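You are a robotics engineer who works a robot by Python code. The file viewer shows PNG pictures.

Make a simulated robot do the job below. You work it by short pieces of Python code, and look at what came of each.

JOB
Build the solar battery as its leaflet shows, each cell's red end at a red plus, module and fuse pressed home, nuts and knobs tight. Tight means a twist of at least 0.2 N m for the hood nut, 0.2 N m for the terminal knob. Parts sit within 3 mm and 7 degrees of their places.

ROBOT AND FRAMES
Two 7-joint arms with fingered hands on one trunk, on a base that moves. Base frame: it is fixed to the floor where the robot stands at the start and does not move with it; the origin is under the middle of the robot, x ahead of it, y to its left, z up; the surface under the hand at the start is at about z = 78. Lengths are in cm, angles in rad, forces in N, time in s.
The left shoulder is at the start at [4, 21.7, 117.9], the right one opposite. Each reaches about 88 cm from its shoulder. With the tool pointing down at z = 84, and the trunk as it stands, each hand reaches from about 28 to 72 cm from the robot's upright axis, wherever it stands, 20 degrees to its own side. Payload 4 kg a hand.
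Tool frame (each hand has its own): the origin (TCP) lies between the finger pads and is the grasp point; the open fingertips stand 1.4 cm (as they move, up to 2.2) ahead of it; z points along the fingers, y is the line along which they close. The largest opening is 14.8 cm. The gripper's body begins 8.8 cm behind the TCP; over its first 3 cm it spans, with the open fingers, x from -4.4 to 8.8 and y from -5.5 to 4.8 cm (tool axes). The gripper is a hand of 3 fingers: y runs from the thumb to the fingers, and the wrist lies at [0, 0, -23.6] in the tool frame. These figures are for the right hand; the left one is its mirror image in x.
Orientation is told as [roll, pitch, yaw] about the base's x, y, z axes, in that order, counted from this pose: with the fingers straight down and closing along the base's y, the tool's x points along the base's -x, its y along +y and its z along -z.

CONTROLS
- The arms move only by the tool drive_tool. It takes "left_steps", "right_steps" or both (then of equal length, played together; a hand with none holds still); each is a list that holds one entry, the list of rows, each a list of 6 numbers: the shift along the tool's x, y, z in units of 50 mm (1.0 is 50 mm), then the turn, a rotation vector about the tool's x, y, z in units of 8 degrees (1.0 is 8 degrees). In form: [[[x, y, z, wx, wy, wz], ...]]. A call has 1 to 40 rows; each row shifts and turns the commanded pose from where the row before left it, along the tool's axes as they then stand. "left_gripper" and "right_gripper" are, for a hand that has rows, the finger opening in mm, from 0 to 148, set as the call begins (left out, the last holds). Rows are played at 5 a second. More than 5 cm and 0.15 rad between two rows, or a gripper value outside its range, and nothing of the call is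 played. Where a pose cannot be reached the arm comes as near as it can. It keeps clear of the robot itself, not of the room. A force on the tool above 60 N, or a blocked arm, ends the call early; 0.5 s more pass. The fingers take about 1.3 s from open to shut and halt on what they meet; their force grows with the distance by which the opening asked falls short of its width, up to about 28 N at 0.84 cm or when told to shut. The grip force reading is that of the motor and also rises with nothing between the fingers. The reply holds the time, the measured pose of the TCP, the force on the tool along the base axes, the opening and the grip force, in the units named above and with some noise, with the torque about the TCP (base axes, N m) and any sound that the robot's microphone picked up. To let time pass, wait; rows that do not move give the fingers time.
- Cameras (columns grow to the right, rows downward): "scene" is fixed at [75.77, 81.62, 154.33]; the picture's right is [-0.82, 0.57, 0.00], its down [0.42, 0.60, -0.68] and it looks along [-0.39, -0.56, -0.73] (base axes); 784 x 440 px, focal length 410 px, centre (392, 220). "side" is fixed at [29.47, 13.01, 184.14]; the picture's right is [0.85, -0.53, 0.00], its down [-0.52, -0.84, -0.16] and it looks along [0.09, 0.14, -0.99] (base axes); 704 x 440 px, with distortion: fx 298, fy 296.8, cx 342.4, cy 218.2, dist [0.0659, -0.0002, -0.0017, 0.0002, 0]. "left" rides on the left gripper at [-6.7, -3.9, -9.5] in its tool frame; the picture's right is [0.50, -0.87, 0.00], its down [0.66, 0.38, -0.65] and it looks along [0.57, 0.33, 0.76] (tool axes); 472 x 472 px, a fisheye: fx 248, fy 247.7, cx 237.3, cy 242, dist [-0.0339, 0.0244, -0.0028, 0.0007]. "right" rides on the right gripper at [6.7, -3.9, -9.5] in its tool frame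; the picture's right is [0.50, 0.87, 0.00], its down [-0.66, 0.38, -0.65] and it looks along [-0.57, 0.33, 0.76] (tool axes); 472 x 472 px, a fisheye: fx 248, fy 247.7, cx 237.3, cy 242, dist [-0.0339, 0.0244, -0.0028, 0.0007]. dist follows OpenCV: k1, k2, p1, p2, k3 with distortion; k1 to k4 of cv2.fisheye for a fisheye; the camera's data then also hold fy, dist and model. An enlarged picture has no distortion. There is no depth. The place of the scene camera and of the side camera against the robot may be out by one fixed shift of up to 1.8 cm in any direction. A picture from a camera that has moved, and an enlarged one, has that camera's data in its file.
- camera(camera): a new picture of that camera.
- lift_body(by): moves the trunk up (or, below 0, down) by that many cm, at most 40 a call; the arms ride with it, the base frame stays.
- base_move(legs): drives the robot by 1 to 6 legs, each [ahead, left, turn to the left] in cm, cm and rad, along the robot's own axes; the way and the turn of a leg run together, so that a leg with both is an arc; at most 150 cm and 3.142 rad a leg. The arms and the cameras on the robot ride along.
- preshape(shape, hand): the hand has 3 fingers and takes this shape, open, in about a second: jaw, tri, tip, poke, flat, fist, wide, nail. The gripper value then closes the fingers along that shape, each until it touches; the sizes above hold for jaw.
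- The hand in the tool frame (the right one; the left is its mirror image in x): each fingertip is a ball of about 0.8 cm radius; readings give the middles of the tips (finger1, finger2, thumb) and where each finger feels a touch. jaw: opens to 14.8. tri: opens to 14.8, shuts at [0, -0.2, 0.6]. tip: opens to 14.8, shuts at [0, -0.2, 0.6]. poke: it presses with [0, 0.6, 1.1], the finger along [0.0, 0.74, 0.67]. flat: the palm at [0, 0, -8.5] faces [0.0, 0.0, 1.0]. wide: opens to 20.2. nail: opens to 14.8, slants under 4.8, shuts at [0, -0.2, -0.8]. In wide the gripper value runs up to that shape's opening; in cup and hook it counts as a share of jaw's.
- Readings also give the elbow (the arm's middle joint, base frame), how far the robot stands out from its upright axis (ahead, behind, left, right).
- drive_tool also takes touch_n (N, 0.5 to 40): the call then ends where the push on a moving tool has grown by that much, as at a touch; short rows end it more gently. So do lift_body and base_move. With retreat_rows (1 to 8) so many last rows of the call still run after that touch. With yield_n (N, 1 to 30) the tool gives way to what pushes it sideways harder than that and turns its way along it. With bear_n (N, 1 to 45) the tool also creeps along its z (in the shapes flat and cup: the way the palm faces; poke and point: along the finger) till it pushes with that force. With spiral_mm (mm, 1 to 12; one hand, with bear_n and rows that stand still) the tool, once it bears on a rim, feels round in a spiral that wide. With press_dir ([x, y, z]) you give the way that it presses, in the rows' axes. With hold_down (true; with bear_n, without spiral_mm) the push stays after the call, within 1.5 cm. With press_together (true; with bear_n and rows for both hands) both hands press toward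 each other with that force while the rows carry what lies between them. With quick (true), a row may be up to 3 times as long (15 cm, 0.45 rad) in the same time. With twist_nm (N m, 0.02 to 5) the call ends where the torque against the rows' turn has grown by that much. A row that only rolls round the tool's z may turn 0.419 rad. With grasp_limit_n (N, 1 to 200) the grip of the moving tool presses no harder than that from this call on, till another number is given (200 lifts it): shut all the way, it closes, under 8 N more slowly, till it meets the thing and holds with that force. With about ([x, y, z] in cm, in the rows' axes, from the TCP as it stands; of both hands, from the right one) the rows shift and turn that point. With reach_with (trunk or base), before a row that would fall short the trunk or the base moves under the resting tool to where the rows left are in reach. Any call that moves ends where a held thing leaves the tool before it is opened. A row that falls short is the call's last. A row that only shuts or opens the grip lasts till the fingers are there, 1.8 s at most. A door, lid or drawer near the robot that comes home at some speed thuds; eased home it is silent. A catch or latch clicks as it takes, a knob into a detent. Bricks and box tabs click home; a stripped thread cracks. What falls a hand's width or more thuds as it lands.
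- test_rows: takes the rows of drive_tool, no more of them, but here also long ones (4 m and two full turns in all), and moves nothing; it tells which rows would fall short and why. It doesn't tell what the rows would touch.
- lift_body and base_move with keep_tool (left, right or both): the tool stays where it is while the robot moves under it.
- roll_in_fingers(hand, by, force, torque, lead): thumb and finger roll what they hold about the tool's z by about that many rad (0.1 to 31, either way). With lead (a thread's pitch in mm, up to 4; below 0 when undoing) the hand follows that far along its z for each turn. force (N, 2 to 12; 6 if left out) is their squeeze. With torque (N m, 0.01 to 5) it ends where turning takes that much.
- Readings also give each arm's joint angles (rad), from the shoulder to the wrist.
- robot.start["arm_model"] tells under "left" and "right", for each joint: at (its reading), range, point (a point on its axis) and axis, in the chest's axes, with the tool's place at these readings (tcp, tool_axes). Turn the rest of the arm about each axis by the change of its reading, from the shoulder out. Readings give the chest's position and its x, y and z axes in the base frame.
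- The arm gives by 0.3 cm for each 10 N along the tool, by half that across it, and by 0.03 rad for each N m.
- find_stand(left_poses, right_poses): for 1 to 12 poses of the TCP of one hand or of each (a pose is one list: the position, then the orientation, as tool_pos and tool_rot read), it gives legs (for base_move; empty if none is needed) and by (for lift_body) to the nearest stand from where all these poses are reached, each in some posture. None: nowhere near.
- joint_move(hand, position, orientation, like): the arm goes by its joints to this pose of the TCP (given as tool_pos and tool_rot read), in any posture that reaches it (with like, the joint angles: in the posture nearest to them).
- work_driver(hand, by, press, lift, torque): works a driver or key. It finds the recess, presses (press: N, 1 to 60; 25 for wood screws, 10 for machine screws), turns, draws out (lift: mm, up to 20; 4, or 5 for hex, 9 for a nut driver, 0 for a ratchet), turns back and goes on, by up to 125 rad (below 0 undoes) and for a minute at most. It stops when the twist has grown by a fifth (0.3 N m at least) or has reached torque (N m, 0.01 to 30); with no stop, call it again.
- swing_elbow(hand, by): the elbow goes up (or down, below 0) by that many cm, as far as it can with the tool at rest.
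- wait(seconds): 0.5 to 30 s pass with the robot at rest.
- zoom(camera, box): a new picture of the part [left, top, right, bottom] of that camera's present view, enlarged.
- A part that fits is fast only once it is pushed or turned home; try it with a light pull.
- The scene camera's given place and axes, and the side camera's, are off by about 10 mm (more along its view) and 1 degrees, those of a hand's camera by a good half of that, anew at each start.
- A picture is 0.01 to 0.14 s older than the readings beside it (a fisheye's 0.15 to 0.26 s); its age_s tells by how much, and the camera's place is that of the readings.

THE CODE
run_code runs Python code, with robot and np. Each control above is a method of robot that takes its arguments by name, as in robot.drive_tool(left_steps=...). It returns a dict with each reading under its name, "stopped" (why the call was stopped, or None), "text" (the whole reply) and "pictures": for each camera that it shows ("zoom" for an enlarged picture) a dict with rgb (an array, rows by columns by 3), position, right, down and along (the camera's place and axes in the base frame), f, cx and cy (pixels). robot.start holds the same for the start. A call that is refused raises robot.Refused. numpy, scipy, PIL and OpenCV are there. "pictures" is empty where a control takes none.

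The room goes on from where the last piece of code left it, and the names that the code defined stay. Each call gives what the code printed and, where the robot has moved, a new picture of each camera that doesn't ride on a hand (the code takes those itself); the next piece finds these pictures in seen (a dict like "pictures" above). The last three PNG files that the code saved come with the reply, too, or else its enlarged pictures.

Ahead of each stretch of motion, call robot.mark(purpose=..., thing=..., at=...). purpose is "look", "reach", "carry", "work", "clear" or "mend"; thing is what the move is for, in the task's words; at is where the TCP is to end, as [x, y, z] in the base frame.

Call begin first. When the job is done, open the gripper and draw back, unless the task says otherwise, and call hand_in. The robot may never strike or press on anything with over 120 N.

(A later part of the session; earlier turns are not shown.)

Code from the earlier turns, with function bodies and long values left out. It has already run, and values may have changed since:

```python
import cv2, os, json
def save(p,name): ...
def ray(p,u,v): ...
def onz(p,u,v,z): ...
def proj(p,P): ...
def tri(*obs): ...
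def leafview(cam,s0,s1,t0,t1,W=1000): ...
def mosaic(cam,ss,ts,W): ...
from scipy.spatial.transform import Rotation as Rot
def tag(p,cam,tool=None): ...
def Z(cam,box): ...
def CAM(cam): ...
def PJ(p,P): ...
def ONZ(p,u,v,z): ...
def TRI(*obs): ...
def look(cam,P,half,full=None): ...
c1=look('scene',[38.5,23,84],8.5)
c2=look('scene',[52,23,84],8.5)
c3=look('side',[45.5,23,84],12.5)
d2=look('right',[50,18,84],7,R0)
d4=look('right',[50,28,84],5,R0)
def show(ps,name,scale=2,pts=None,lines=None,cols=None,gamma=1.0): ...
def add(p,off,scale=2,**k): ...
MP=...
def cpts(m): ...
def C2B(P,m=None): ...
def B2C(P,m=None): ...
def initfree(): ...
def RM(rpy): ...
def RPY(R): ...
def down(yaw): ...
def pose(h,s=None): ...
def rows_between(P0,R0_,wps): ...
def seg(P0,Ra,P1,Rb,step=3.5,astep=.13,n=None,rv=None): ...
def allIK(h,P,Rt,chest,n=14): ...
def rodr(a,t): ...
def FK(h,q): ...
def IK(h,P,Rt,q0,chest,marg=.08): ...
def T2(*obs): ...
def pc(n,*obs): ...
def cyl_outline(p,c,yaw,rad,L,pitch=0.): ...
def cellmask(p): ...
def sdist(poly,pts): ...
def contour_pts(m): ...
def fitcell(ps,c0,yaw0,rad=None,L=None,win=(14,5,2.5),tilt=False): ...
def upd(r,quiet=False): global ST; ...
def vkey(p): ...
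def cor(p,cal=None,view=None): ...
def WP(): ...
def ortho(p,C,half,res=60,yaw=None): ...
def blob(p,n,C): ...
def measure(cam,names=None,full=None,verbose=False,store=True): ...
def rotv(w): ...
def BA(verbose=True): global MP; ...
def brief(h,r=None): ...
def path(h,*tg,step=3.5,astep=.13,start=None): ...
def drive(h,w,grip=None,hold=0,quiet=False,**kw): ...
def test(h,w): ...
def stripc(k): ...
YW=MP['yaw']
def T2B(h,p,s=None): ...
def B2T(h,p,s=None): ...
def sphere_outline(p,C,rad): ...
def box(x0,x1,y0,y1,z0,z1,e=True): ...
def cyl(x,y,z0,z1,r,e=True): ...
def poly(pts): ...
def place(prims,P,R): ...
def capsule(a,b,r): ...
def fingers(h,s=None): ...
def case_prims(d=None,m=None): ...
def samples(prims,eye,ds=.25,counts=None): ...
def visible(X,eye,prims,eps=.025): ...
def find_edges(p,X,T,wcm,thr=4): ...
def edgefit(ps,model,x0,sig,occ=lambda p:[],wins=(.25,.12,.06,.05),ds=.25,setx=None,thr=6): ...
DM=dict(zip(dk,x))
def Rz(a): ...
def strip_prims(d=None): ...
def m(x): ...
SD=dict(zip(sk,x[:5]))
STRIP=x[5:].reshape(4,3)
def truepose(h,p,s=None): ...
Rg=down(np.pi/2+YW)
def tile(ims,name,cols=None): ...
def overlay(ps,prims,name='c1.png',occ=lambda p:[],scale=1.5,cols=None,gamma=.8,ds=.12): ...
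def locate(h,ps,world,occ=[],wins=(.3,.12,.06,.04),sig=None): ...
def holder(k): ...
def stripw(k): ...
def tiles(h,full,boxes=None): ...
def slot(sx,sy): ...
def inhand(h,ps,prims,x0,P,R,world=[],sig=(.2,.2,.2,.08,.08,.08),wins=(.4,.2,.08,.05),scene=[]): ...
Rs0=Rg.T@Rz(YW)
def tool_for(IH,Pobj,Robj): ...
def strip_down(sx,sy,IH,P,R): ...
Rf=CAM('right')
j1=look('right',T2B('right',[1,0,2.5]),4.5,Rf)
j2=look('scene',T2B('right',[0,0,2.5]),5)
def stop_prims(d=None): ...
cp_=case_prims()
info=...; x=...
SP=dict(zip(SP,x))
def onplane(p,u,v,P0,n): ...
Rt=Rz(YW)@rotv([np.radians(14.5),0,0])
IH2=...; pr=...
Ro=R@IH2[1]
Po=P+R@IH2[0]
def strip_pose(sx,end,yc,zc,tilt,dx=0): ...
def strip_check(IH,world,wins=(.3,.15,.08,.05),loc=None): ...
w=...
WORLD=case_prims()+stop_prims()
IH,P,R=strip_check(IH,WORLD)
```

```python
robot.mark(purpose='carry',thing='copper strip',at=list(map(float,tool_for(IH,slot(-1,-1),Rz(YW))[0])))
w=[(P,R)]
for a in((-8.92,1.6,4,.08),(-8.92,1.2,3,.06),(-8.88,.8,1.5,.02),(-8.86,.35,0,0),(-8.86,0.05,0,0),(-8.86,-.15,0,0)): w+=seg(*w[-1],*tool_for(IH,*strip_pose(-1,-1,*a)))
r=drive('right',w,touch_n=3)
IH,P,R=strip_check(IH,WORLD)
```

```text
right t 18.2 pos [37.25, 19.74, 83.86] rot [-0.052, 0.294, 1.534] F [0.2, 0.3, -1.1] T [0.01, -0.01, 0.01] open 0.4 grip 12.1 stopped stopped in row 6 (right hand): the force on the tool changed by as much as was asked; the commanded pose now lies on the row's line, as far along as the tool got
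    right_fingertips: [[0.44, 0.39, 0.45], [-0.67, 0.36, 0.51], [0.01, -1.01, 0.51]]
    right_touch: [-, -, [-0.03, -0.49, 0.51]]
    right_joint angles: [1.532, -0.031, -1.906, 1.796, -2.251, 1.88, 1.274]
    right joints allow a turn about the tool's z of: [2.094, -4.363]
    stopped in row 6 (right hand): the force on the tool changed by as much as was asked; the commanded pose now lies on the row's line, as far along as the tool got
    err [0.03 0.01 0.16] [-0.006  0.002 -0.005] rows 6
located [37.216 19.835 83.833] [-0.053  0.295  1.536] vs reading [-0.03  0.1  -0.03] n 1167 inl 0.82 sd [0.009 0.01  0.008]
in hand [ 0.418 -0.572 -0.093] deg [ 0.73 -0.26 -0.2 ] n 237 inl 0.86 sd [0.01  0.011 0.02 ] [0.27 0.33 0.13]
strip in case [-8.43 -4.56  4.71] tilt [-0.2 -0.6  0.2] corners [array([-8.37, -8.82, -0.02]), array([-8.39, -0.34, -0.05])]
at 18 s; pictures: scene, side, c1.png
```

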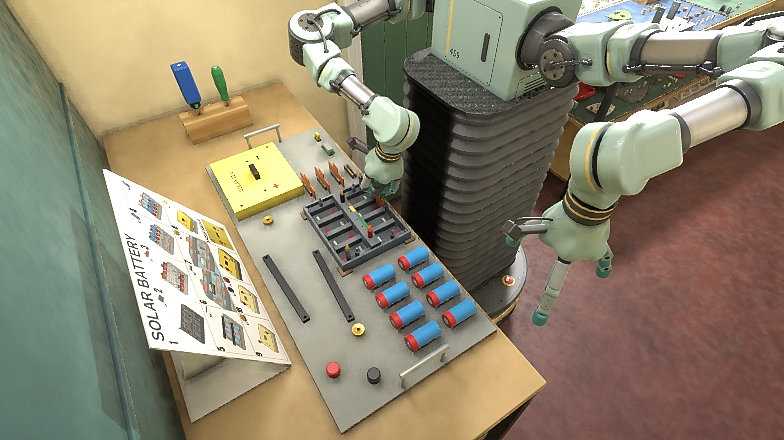

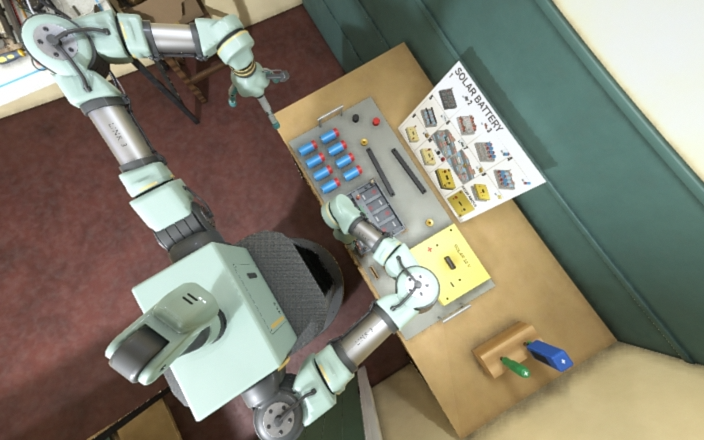

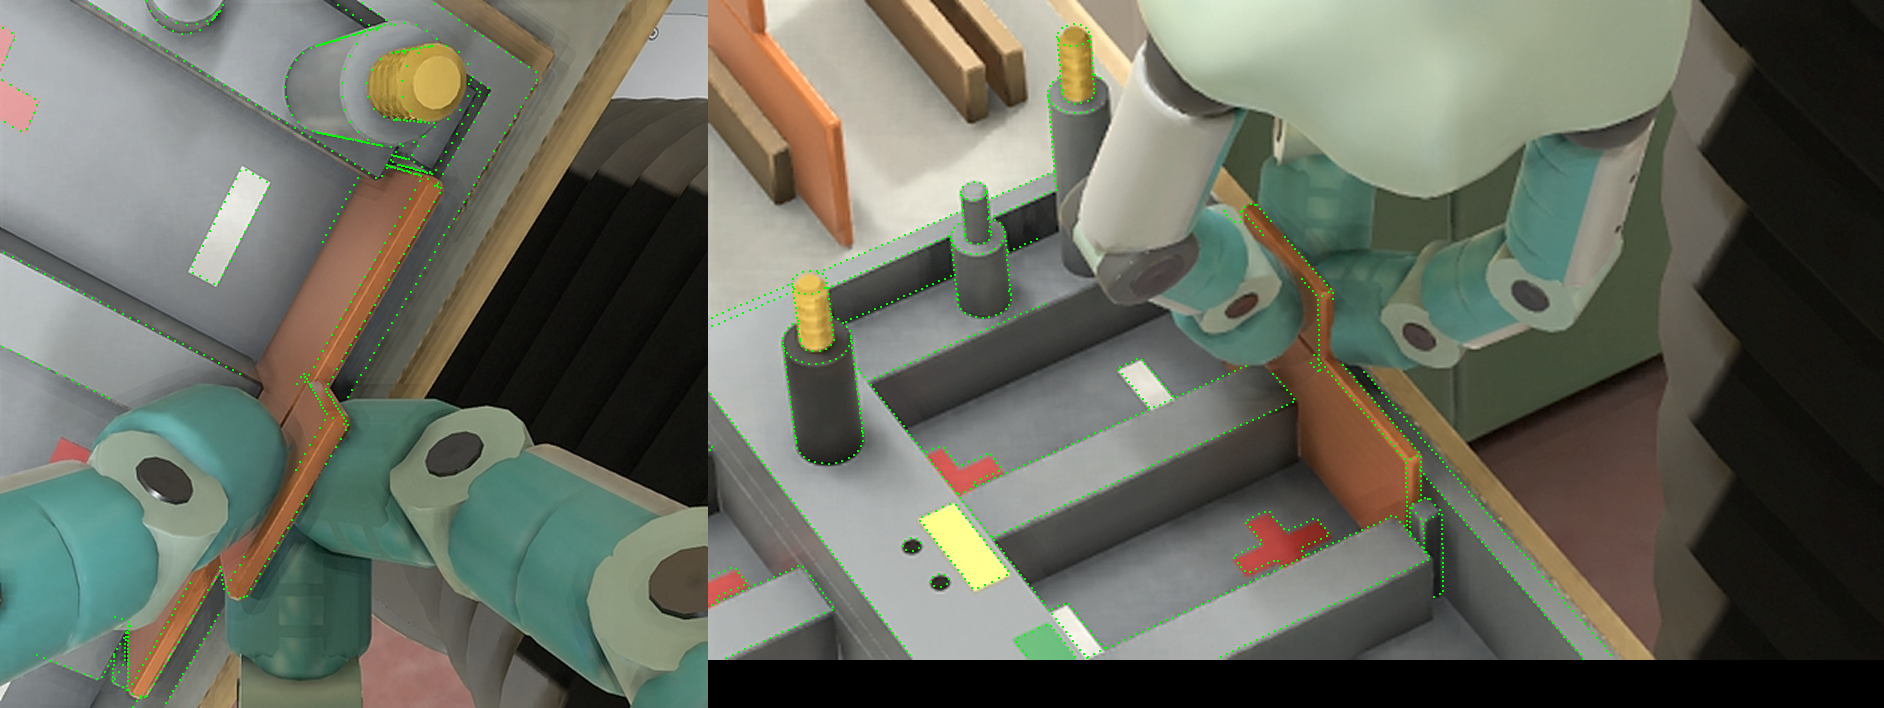

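```python
def slerp(Ra,Rb,t): return rotv(Rot.from_matrix(Rb@Ra.T).as_rotvec()*t)@Ra
def flow(wps,vmax=4.2,v0=1.2,v1=.9,rad=2.5,amax=.14,acc=.7):
    """wps: (P,R) list; rounded corners, eased ends"""
    wps=[(np.array(p,float),R) for p,R in wps];N=len(wps)
    L=[max(np.linalg.norm(wps[i+1][0]-wps[i][0]),1e-3) for i in range(N-1)];S=np.concatenate([[0],np.cumsum(L)])
    def lin(s):
        i=min(max(np.searchsorted(S,s,'right')-1,0),N-2);t=(s-S[i])/L[i]
        return wps[i][0]+(wps[i+1][0]-wps[i][0])*t,slerp(wps[i][1],wps[i+1][1],t)
    def at(s):
        P,R=lin(s)
        for i in range(1,N-1):
            d=min(rad,L[i-1]*.5,L[i]*.5)
            if abs(s-S[i])<d:
                t=(s-S[i]+d)/(2*d);P=(1-t)**2*lin(S[i]-d)[0]+2*t*(1-t)*wps[i][0]+t*t*lin(S[i]+d)[0]
        return P,R
    ss=np.unique(np.concatenate([np.linspace(S[i],S[i+1],40) for i in range(N-1)]));D=[at(s) for s in ss];c=[0]
    for i in range(1,len(ss)):
        v=min(vmax,v0+acc*ss[i],v1+acc*(S[-1]-ss[i]))
        c.append(c[-1]+max(np.linalg.norm(D[i][0]-D[i-1][0])/v,np.linalg.norm(cv2.Rodrigues(D[i][1]@D[i-1][1].T)[0])/amax,1e-9))
    n=int(np.ceil(c[-1]));return [wps[0]]+[at(np.interp(c[-1]*k/n,c,ss)) for k in range(1,n+1)]
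def up(z):return np.array([0,0,z],float)
def atz(P,z):return np.array([P[0],P[1],z],float)
PLACED=[place(strip_prims(),slot(-1,-1),Rz(YW))]
def strip_grasp(k,dz=-.1):return STRIP[k]+Rg@[0,.33,0]+up(dz)
def goto_strip(k,P,R,dz=-.1):
    G=strip_grasp(k,dz);robot.mark(purpose='clear',thing='copper strip',at=list(map(float,atz(P,89.5))))
    w=flow([(P,R),(atz(P,89.7),R),(atz(G,89.7),Rg),(G,Rg)]);w=[w[0]]+w
    n=[i for i,(p,_) in enumerate(w) if p[2]>88.3][0]
    if not test('right',w):return
    drive('right',w[:n+1],grip=26,quiet=True)
    robot.mark(purpose='reach',thing='copper strip',at=list(map(float,G)))
    drive('right',w[n:],hold=1)
    Rf=CAM('right');tl=tiles('right',Rf);j1=look('right',T2B('right',[0,0,1.5]),4.5,Rf)
    wd=WORLD+sum([stripw(i) for i in range(k,4)],[]);P,R=locate('right',tl+[j1],wd)
    print('strip in tool',R.T@(STRIP[k]-P));overlay([j1,look('scene',P,6)],wd,occ=lambda p:fingers('right'));return P,R
P,R=goto_strip(1,P,R)
```

```text
every row is in reach
right t 22.1 pos [41.46, 5.63, 83.52] rot [-0.004, -0.006, 1.543] F [0.1, 0.3, -0.4] T [-0.01, 0.02, 0.0] open 2.67 grip 0.1 stopped None
    right_fingertips: [[1.85, 1.04, 0.47], [-1.8, 1.1, 0.54], [0.02, -2.14, 0.61]]
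    right_joint angles: [1.475, 0.574, -1.819, 2.037, -2.26, 1.593, 1.051]
    right joints allow a turn about the tool's z of: [2.443, -4.363]
    err [ 0.05 -0.28 -0.05] [ 0.006 -0.004  0.   ] rows 7
located [41.555  5.677 83.726] [-0.004 -0.005  1.544] vs reading [0.09 0.05 0.21] n 1065 inl 0.75 sd [0.01  0.01  0.007]
strip in tool [-0.227 -0.176  0.063]
at 22 s; pictures: scene, side, c1.png
```

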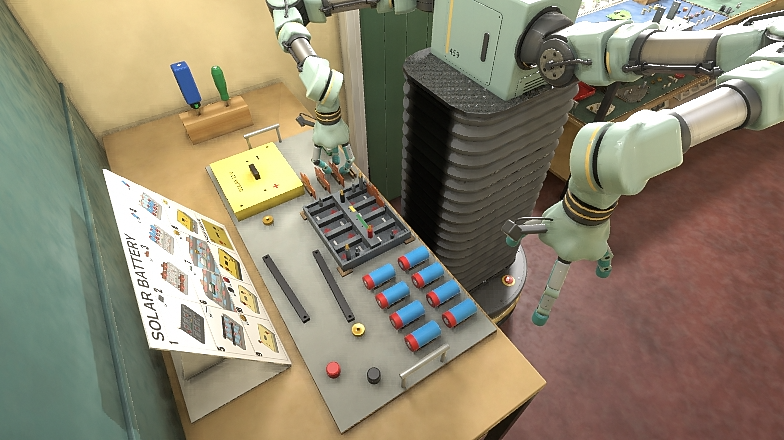

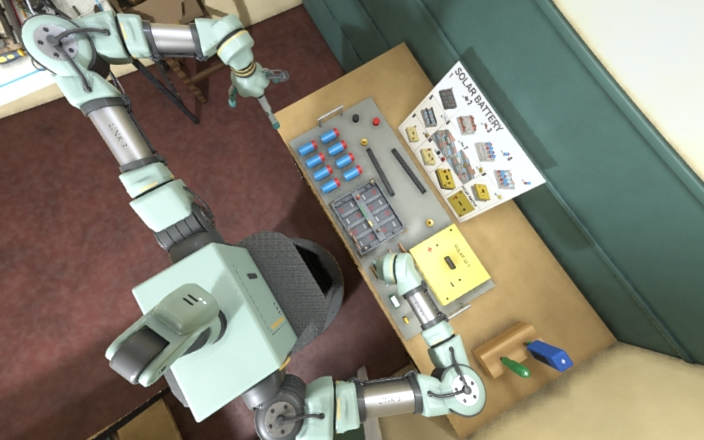

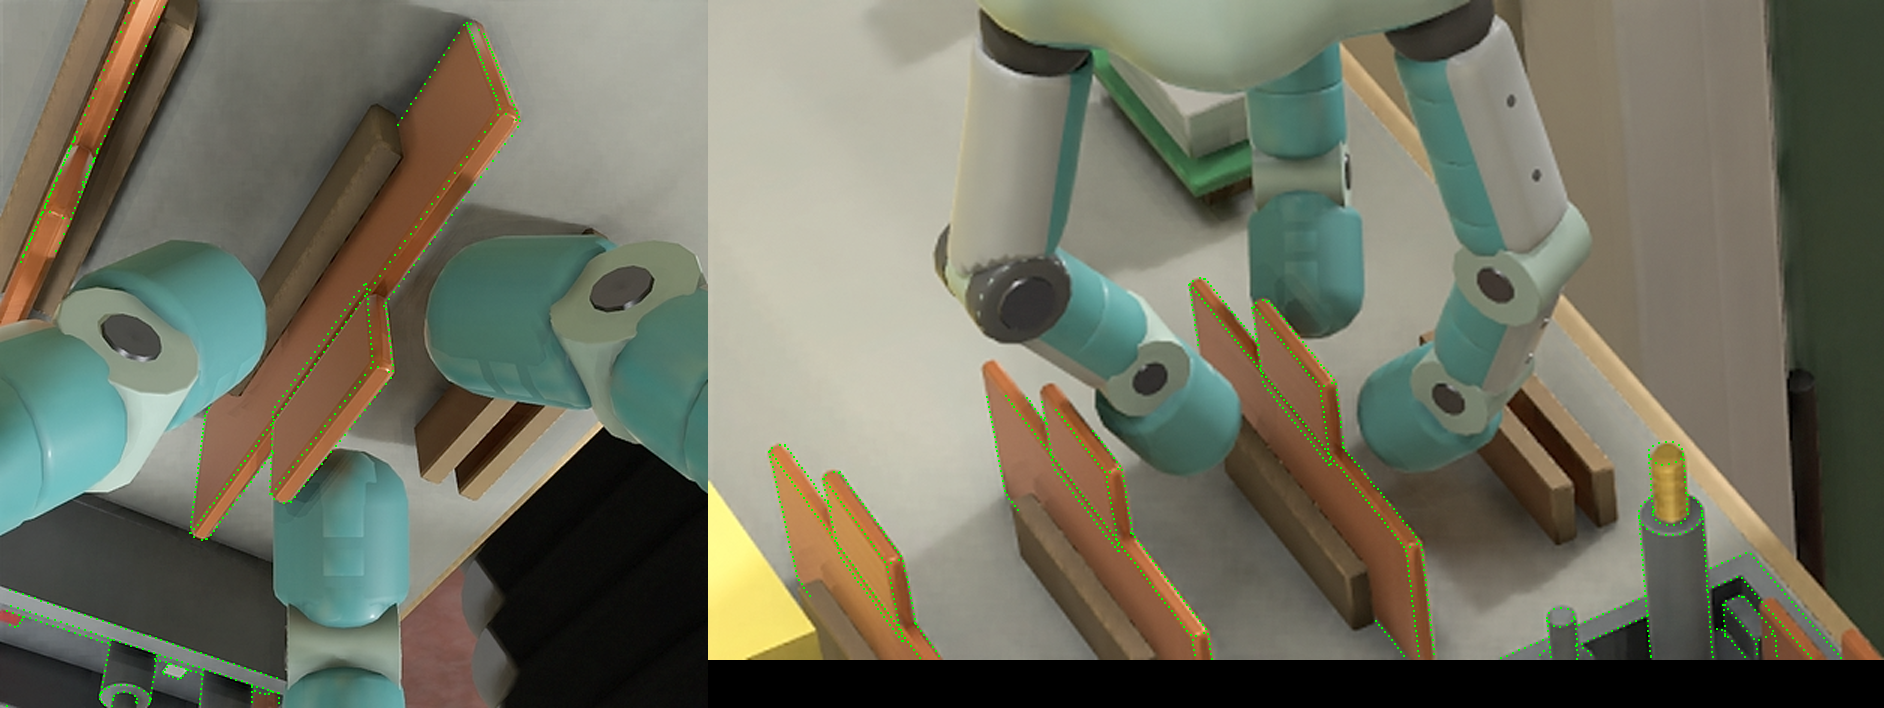

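```python
CMD={'right':(P+np.array([-.05,.12,0]),Rg),'left':pose('left')}
def drive(h,w,grip=None,hold=0,quiet=False,**kw):
    """w[0] is the commanded pose that the rows start from"""
    rows=rows_between(*w[0],w[1:])+[[0.]*6]*hold
    a={h+'_steps':[rows]}
    if grip is not None:a[h+'_gripper']=float(grip)
    r=upd(robot.drive_tool(**a,**kw),True);CMD[h]=w[-1]
    if r['stopped']:
        P,R=pose(h);best=None
        for (Pa,Ra),(Pb,Rb) in zip(w[:-1],w[1:]):
            for t in np.linspace(0,1,21):
                Q=Pa+(Pb-Pa)*t;S=slerp(Ra,Rb,t);d=np.linalg.norm(Q-P)+3*np.linalg.norm(cv2.Rodrigues(S@R.T)[0])
                if best is None or d<best[0]:best=(d,Q,S)
        CMD[h]=best[1:]
    if not quiet:
        brief(h);P,R=pose(h);print('    err',(P-CMD[h][0]).round(2),Rot.from_matrix(R@CMD[h][1].T).as_rotvec().round(3),'rows',len(rows))
    return r
def blend(h,P,R,k=.5):
    C,Q=CMD[h];print('true - cmd',(P-C).round(2),Rot.from_matrix(R@Q.T).as_rotvec().round(4));CMD[h]=(C+(P-C)*k,slerp(Q,R,k));return CMD[h]
def strip_take(k,sx,sy,dz=-.1):
    G=strip_grasp(k,dz)
    drive('right',[CMD['right'],(G,Rg)],grip=0,hold=6,grasp_limit_n=14)
    IH=(np.array([0.03,-.35,dz+.08]),rotv(np.radians([-2.3,0,0]))@Rs0)
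    y0=sy*MP['pit']-SD['L']
    Tg,Rt=tool_for(IH,*strip_pose(sx,-1,y0+.12,3.2,4,-.2))
    robot.mark(purpose='carry',thing='copper strip',at=list(map(float,tool_for(IH,slot(sx,sy),Rz(YW))[0])))
    zc=90.2 if sx<0 else 92.3
    w=flow([CMD['right'],(atz(G,zc),Rg),(atz(Tg,zc),Rt),(Tg,Rt)],v0=.8,v1=.6)
    if test('right',w):drive('right',w,hold=1)
    return IH
IH=strip_take(1,-1,1)
IH,P,R=strip_check(IH,WORLD+sum(PLACED,[]));blend('right',P,R,.4);
```

```text
right t 23.8 pos [41.38, 5.66, 83.32] rot [-0.002, -0.006, 1.543] F [-0.6, 0.4, -0.8] T [-0.01, -0.02, 0.0] open 0.54 grip 13.8 stopped None
    right_mean force: [-0.15, -0.04, 0.13]
    right_fingertips: [[0.53, 0.5, 0.48], [-0.62, 0.32, 0.34], [-0.05, -0.96, 0.49]]
    right_touch: [-, -, [0.02, -0.49, 0.53]]
    right_joint angles: [1.471, 0.572, -1.819, 2.035, -2.264, 1.592, 1.054]
    right joints allow a turn about the tool's z of: [2.443, -4.363]
    err [-0.03 -0.25 -0.25] [ 0.006 -0.002  0.   ] rows 7
every row is in reach
right t 26.4 pos [37.81, 28.41, 87.6] rot [-0.036, -0.074, 1.542] F [0.0, -0.1, -1.0] T [0.0, 0.04, 0.01] open 0.53 grip 13.9 stopped None
    right_fingertips: [[0.53, 0.5, 0.48], [-0.62, 0.32, 0.34], [-0.05, -0.96, 0.49]]
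    right_touch: [-, -, [0.04, -0.46, 0.44]]
    right_joint angles: [1.482, 0.005, -1.695, 1.815, -2.26, 1.691, 1.342]
    right joints allow a turn about the tool's z of: [2.094, -4.538]
    err [-0.08 -0.02  0.04] [ 0.004  0.004 -0.   ] rows 11
located [37.71  28.358 87.569] [-0.036 -0.073  1.543] vs reading [-0.1  -0.05 -0.03] n 1759 inl 0.79 sd [0.009 0.01  0.007]
in hand [-0.067 -0.461 -0.292] deg [-0.36  1.87 -1.02] n 322 inl 0.65 sd [0.012 0.009 0.015] [0.12 0.31 0.17]
strip in case [-8.28  4.38  8.52] tilt [2.3 0.6 1. ] corners [array([-8.26,  0.33,  3.61]), array([-8.4 ,  8.81,  3.94])]
true - cmd [-0.18 -0.08  0.01] [0.003 0.004 0.001]
at 26 s; pictures: scene, side, c1.png
```

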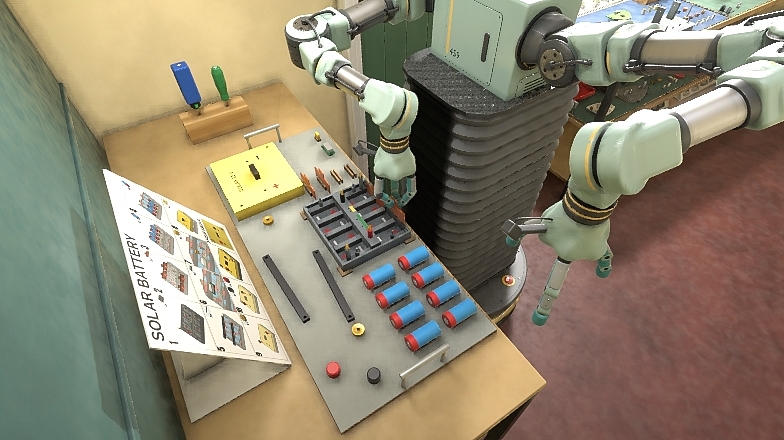

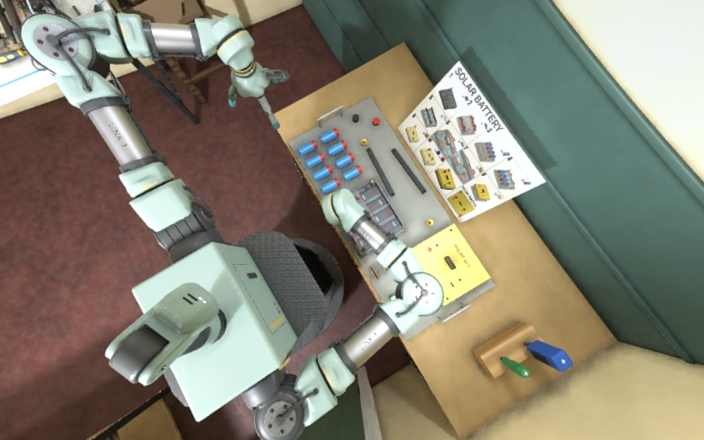

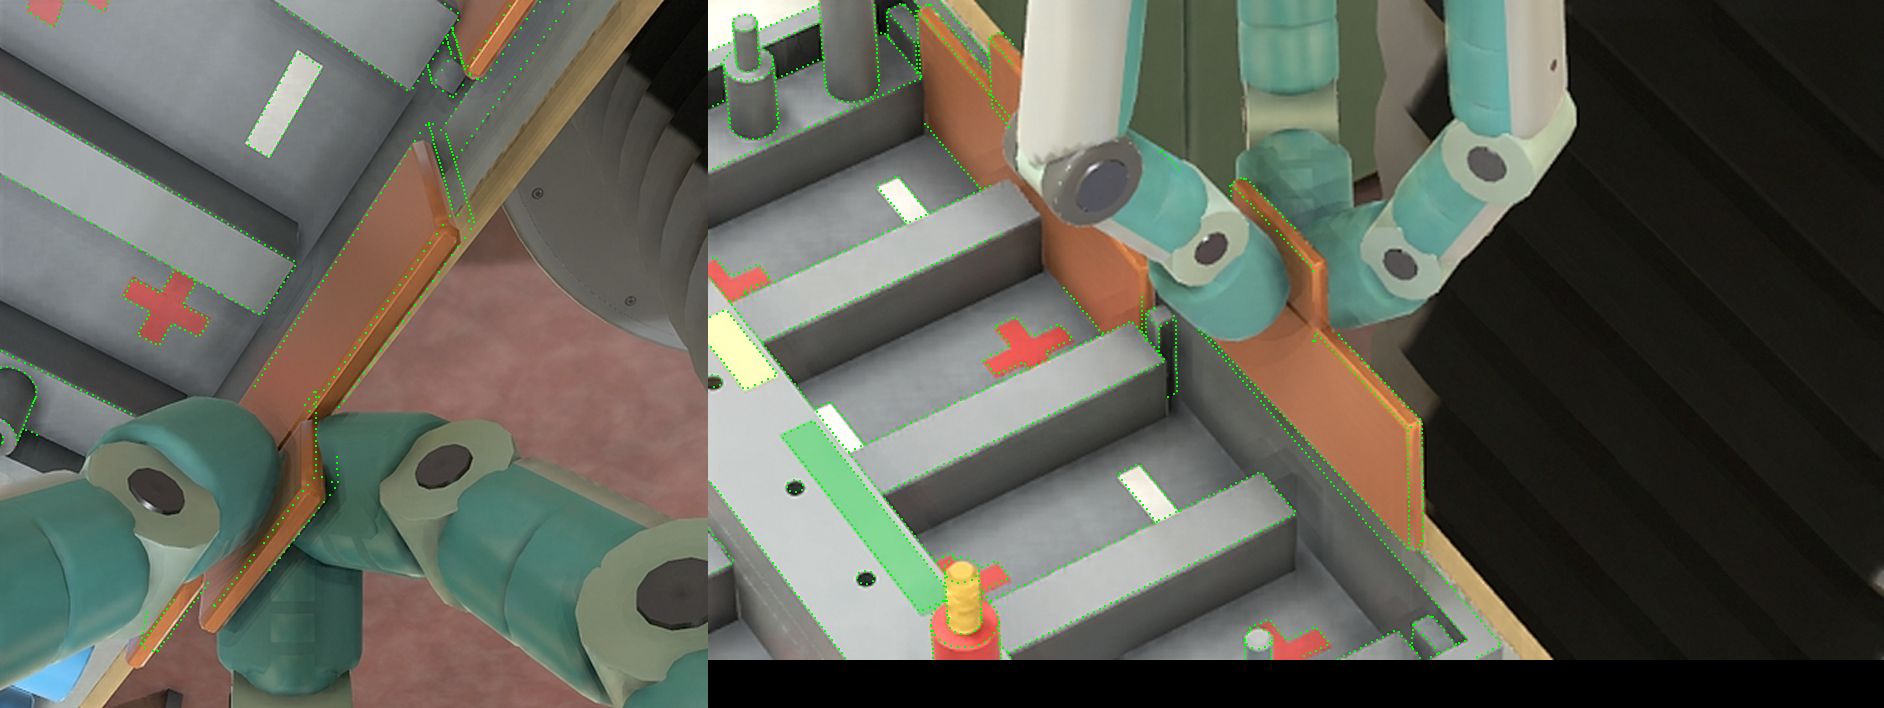

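```python
def edgescore(ps,pr,occ,w=.06):
    tot=0;n=0
    for p in ps:
        eye=cor(p)['position'];X,T,_=samples(pr,eye,.1);v=visible(X,eye,pr+occ);X=X[v];T=T[v]
        if not len(X):continue
        uv=PJ(p,X);H,W=p['rgb'].shape[:2];ins=(uv[:,0]>4)&(uv[:,0]<W-4)&(uv[:,1]>4)&(uv[:,1]<H-4)
        e,nn,sc,ok=find_edges(p,X,T,w,10);d=np.abs(((uv-e)*nn).sum(1))/sc
        tot+=(ok*np.exp(-(d/.04)**2)).sum();n+=ins.sum()
    return tot/max(n,1)
def inhand(h,ps,prims,x0,P,R,world=[],sig=(.25,.2,.25,.08,.08,.08),wins=(.3,.15,.08,.05),scene=[],starts=7,spread=(.3,.1,.2,.03,.04,.02),ds=.15):
    p0,R0=x0;fo=fingers(h)+world;res=[];rg=np.random.default_rng(1)
    def m(x):return place(prims,P+R@x[:3],R@rotv(x[3:])@R0)
    for i in range(starts):
        d=np.zeros(6) if i==0 else (rg.normal(size=6)*spread if i%2 else -d)
        x,info=edgefit(ps+scene,m,np.array(list(p0)+[0,0,0])+d,sig,occ=lambda p:fo,wins=wins,ds=ds)
        res.append((edgescore(ps+scene,m(x),fo),x,info))
    res.sort(key=lambda a:-a[0]);sc,x,info=res[0]
    print('in hand',x[:3].round(3),'deg',np.degrees(x[3:]).round(2),'n',info['n'],'scores',[round(a[0],2) for a in res],'sd',info['sd'][:3].round(3),np.degrees(info['sd'][3:]).round(2))
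    return (x[:3],rotv(x[3:])@R0),m(x)
IH,P,R=strip_check((IH[0]+[-.25,0,0],IH[1]),WORLD+sum(PLACED,[]))
```

```text
located [37.71  28.358 87.568] [-0.036 -0.073  1.543] vs reading [-0.1  -0.05 -0.03] n 1768 inl 0.78 sd [0.009 0.01  0.007]
in hand [-0.226 -0.572 -0.484] deg [-0.08 -1.21  0.77] n 348 scores [np.float64(0.75), np.float64(0.74), np.float64(0.71), np.float64(0.63), np.float64(0.62), np.float64(0.61), np.float64(0.6)] sd [0.012 0.008 0.015] [0.1  0.28 0.14]
strip in case [-8.18  4.52  8.73] tilt [3.5 0.7 0.3] corners [array([-8.22,  0.58,  3.73]), array([-8.25,  9.05,  4.25])]
at 26 s; pictures: c1.png
```

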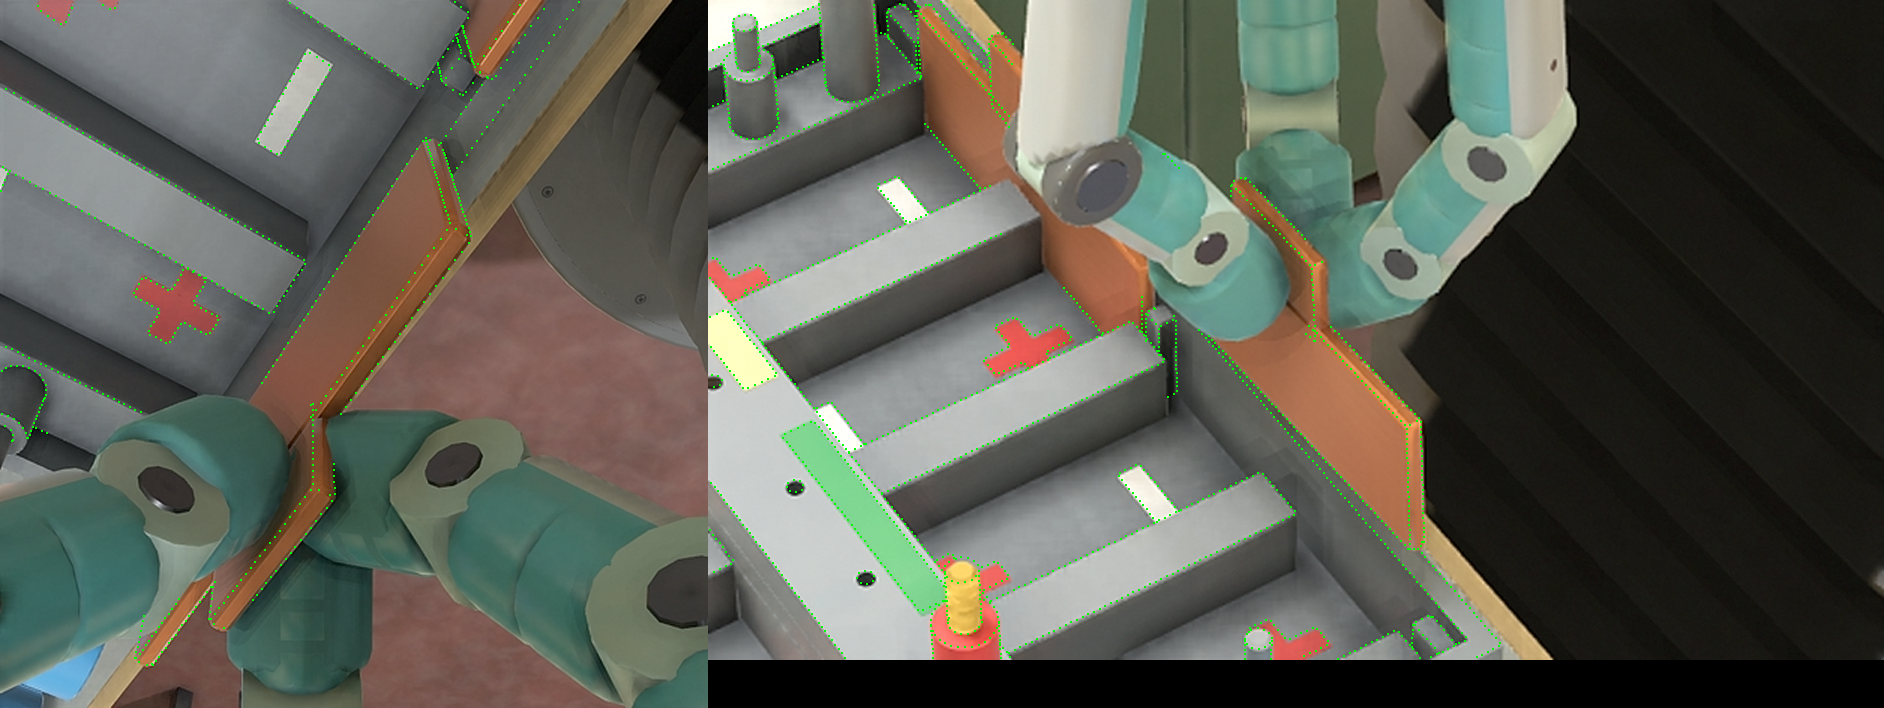

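```python
def strip_in(sx,sy,IH,part):
    y0=sy*MP['pit']-SD['L'];w=[CMD['right']]
    A=[(y0+.2,2.9,4.5,-.17),(y0+.22,2.2,4.5,-.15),(y0+.15,1.8,4.5,-.05),(y0-.1,1.72,4.5,.04)]
    B=[(y0-.1,1.65,4.2,.07),(y0-.08,1.2,3,.05),(y0-.03,.8,1.5,.02),(y0,.35,0,0),(y0,.05,0,0),(y0,-.2,0,0)]
    for a in (A if part==0 else B): w+=seg(*w[-1],*tool_for(IH,*strip_pose(sx,-1,*a)))
    return drive('right',w,touch_n=3)
strip_in(-1,1,IH,0)
IH,P,R=strip_check(IH,WORLD+sum(PLACED,[]));blend('right',P,R,.8);
```

```text
right t 28.0 pos [37.39, 28.01, 85.54] rot [-0.049, -0.095, 1.534] F [0.2, 1.9, 0.0] T [0.01, -0.03, 0.03] open 0.53 grip 13.6 stopped None
    right_fingertips: [[0.53, 0.5, 0.48], [-0.62, 0.32, 0.34], [-0.05, -0.96, 0.49]]
    right_touch: [-, -, [0.03, -0.51, 0.5]]
    right_joint angles: [1.438, 0.026, -1.721, 1.845, -2.32, 1.656, 1.388]
    right joints allow a turn about the tool's z of: [2.094, -4.712]
    err [-0.04  0.04 -0.08] [ 0.005 -0.002 -0.005] rows 4
located [37.441 28.108 85.489] [-0.048 -0.095  1.535] vs reading [ 0.05  0.1  -0.05] n 1519 inl 0.79 sd [0.008 0.01  0.007]
in hand [-0.054 -0.537 -0.486] deg [ 0.22 -1.11 -0.61] n 381 scores [np.float64(0.79), np.float64(0.79), np.float64(0.79), np.float64(0.79), np.float64(0.73), np.float64(0.72), np.float64(0.72)] sd [0.01  0.007 0.013] [0.1  0.25 0.13]
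strip in case [-8.48  4.08  6.64] tilt [ 5.8 -0.3  0.5] corners [array([-8.43,  0.34,  1.49]), array([-8.49,  8.78,  2.35])]
true - cmd [ 0.01  0.13 -0.13] [ 0.005 -0.001 -0.003]
at 28 s; pictures: scene, side, c1.png
```

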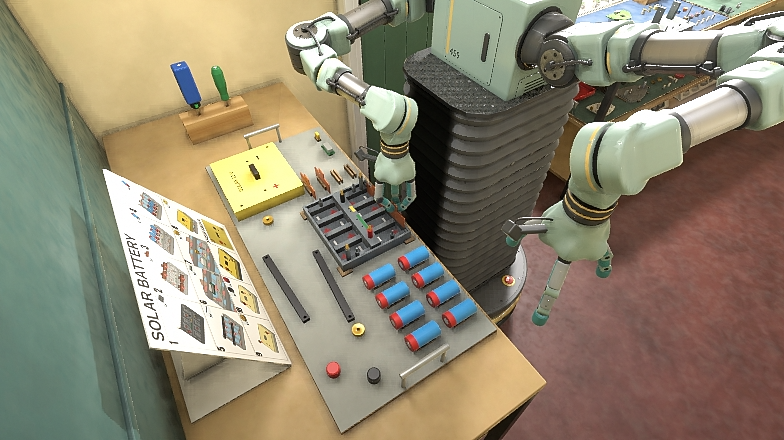

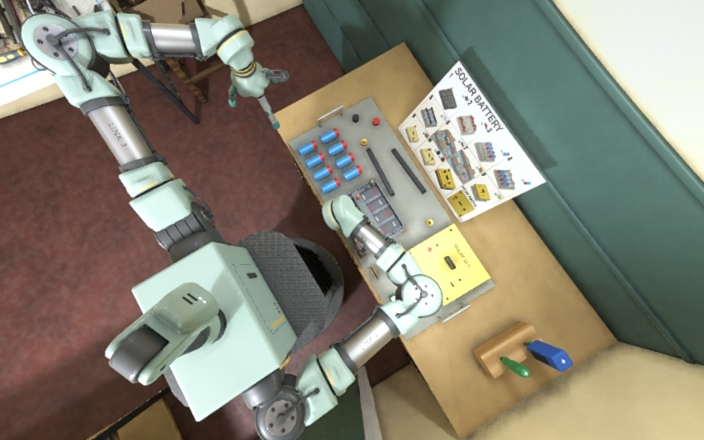

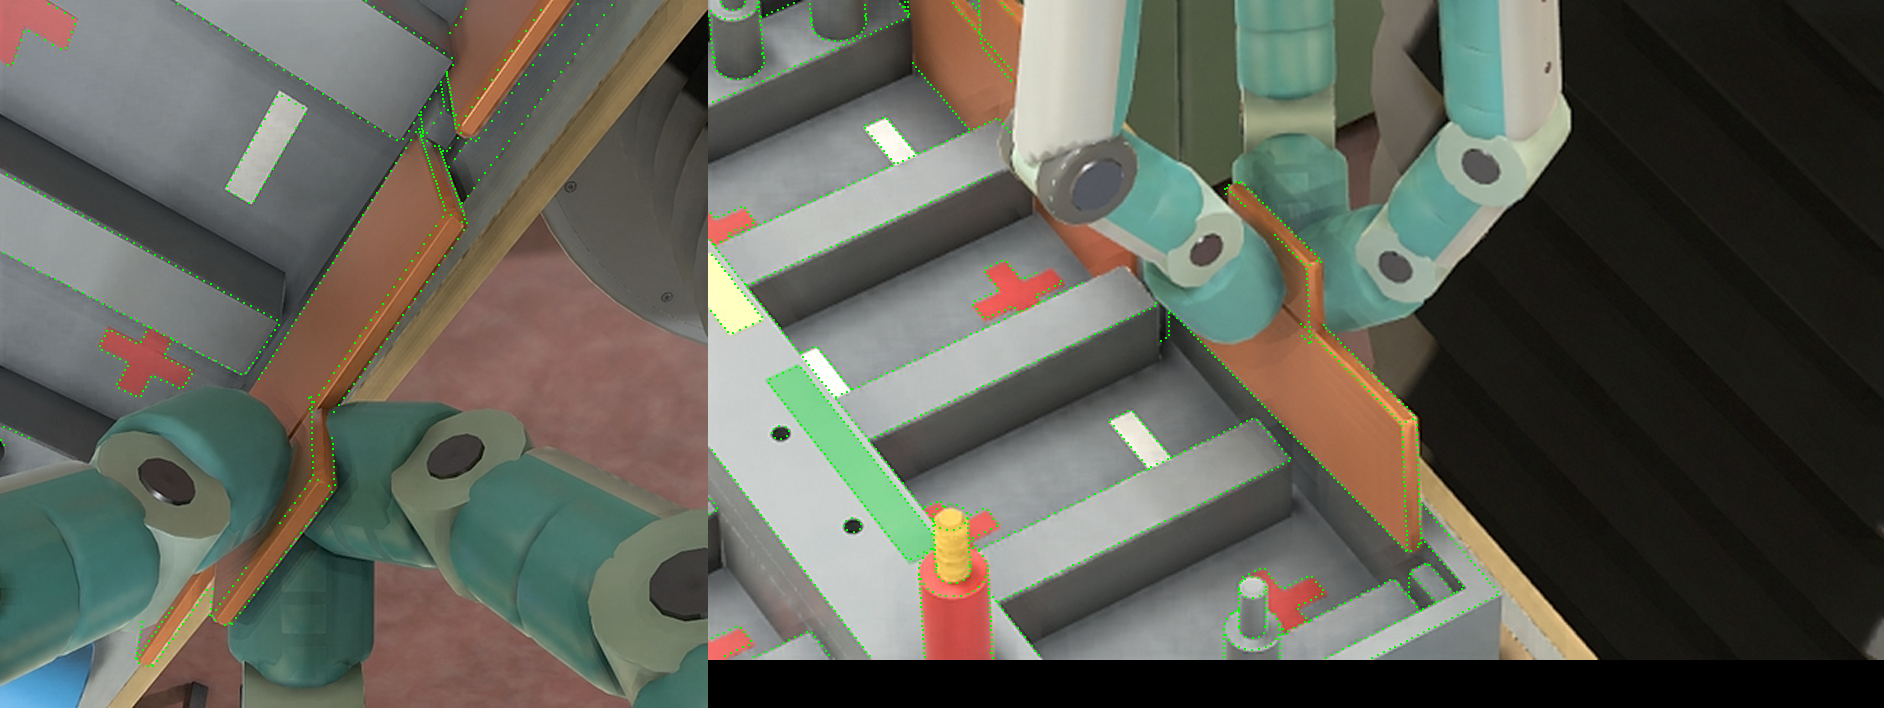

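```python
def strip_home(sx,sy,IH):
    y0=sy*MP['pit']-SD['L'];w=[CMD['right']]
    zc=B2C(w[0][0]+w[0][1]@(IH[0]+IH[1]@[0,-SD['L'],-SD['h']-SD['th']]))[2]
    B=[(y0-.04,1.65,4.2,.06),(y0-.03,1.2,3,.05),(y0-.02,.8,1.5,.02),(y0,.35,0,0),(y0,.05,0,0),(y0,-.2,0,0)]
    for a in B:
        if a[1]<zc-.05:w+=seg(*w[-1],*tool_for(IH,*strip_pose(sx,-1,*a)))
    return drive('right',w,touch_n=3)
strip_home(-1,1,IH)
IH,P,R=strip_check(IH,WORLD+sum(PLACED,[]));blend('right',P,R,.4);
```

```text
right t 29.9 pos [37.44, 28.47, 83.6] rot [-0.047, 0.007, 1.526] F [-0.3, -0.3, -1.0] T [0.01, 0.01, 0.03] open 0.54 grip 14.0 stopped stopped in row 5 (right hand): the force on the tool changed by as much as was asked; the commanded pose now lies on the row's line, as far along as the tool got
    right_fingertips: [[0.53, 0.5, 0.48], [-0.62, 0.32, 0.34], [-0.05, -0.96, 0.49]]
    right_touch: [-, -, [-0.04, -0.49, 0.44]]
    right_joint angles: [1.442, -0.059, -1.778, 1.735, -2.299, 1.7, 1.354]
    right joints allow a turn about the tool's z of: [2.094, -4.538]
    stopped in row 5 (right hand): the force on the tool changed by as much as was asked; the commanded pose now lies on the row's line, as far along as the tool got
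    err [-0.08 -0.11  0.  ] [ 0.    -0.003 -0.001] rows 5
located [37.466 28.562 83.48 ] [-0.049  0.009  1.527] vs reading [ 0.03  0.09 -0.12] n 1392 inl 0.8 sd [0.007 0.01  0.007]
in hand [-0.088 -0.542 -0.565] deg [-0.57 -0.04  0.22] n 265 scores [np.float64(0.75), np.float64(0.74), np.float64(0.74), np.float64(0.73), np.float64(0.72), np.float64(0.7), np.float64(0.56)] sd [0.01  0.009 0.017] [0.25 0.33 0.16]
strip in case [-8.46  4.62  4.71] tilt [-0.   0.3 -0.2] corners [array([-8.51,  0.37, -0.03]), array([-8.47,  8.86, -0.04])]
true - cmd [-0.06 -0.02 -0.12] [-0.002 -0.004  0.   ]
at 30 s; pictures: scene, side, c1.png
```

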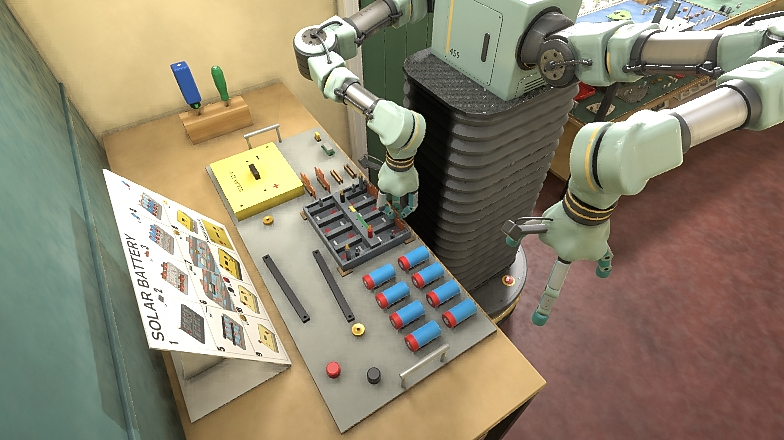

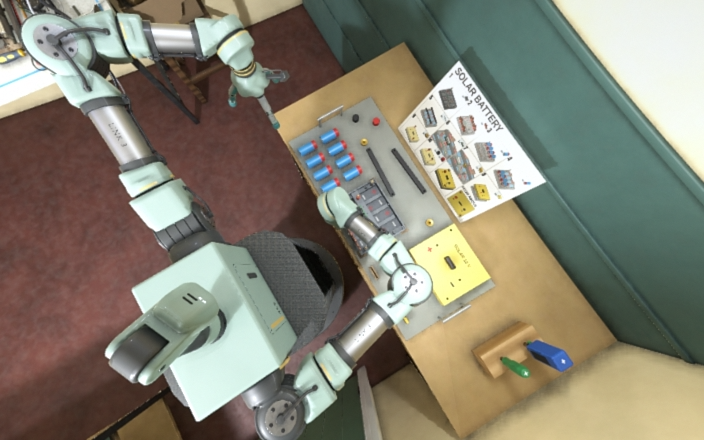

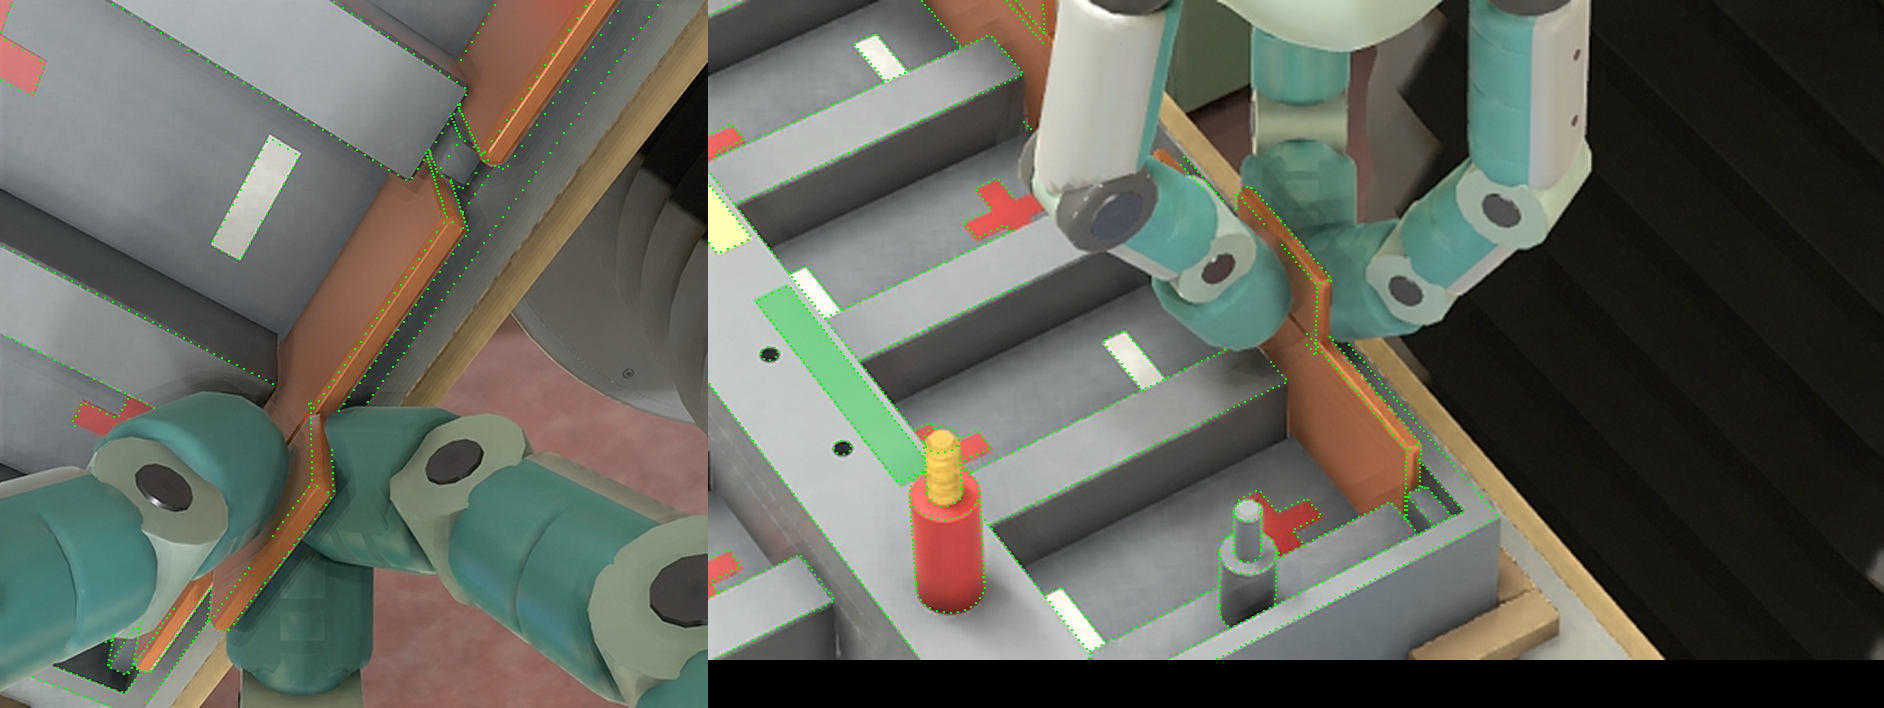

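```python
PLACED.append(place(strip_prims(),slot(-1,1),Rz(YW)))
def strip_grasp(k,dz,Rq):return STRIP[k]+up(-.6)+Rq@[0,.3,-.6-dz]
def goto_strip(k,dz,Rq,grip=26):
    P,R=CMD['right'];G=strip_grasp(k,dz,Rq);robot.mark(purpose='clear',thing='copper strip',at=list(map(float,atz(P,89.5))))
    w=flow([(P,R),(atz(P,89.9),R),(atz(G,89.9),Rq),(G,Rq)],v1=.6);w=[w[0]]+w
    n=[i for i,(p,_) in enumerate(w) if p[2]>88.3][0]
    if not test('right',w):return
    drive('right',w[:n+1],grip=grip,quiet=True)
    robot.mark(purpose='reach',thing='copper strip',at=list(map(float,G)))
    drive('right',w[n:],hold=1)
    Rf=CAM('right');tl=tiles('right',Rf);j1=look('right',T2B('right',[0,0,1.5]),4.5,Rf)
    wd=WORLD+sum([stripw(i) for i in range(k,4)],[]);P,R=locate('right',tl+[j1],wd)
    print('strip in tool',R.T@(STRIP[k]-P));overlay([j1,look('scene',P,6)],wd,occ=lambda p:fingers('right'));return P,R
Rq=Rz(YW)@rotv([np.radians(10),0,0])@down(np.pi/2)
P,R=goto_strip(2,0,Rq);blend('right',P,R,.5);
```

```text
every row is in reach
right t 34.2 pos [45.59, 5.54, 83.68] rot [0.002, -0.18, 1.544] F [-0.4, 0.1, -0.3] T [0.02, -0.02, -0.01] open 2.59 grip 0.1 stopped None
    right_fingertips: [[1.78, 1.0, 0.62], [-1.87, 0.99, 0.58], [0.01, -2.07, 0.54]]
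    right_joint angles: [1.4, 0.661, -1.695, 1.899, -2.142, 1.452, 0.859]
    right joints allow a turn about the tool's z of: [2.618, -4.014]
    err [-0.05 -0.15  0.02] [0.006 0.002 0.002] rows 10
located [45.684  5.618 83.828] [ 0.001 -0.178  1.544] vs reading [0.09 0.08 0.15] n 1271 inl 0.75 sd [0.008 0.007 0.009]
strip in tool [-0.14  -0.254  0.182]
true - cmd [ 0.04 -0.07  0.16] [0.003 0.001 0.002]
at 34 s; pictures: scene, side, c1.png
```

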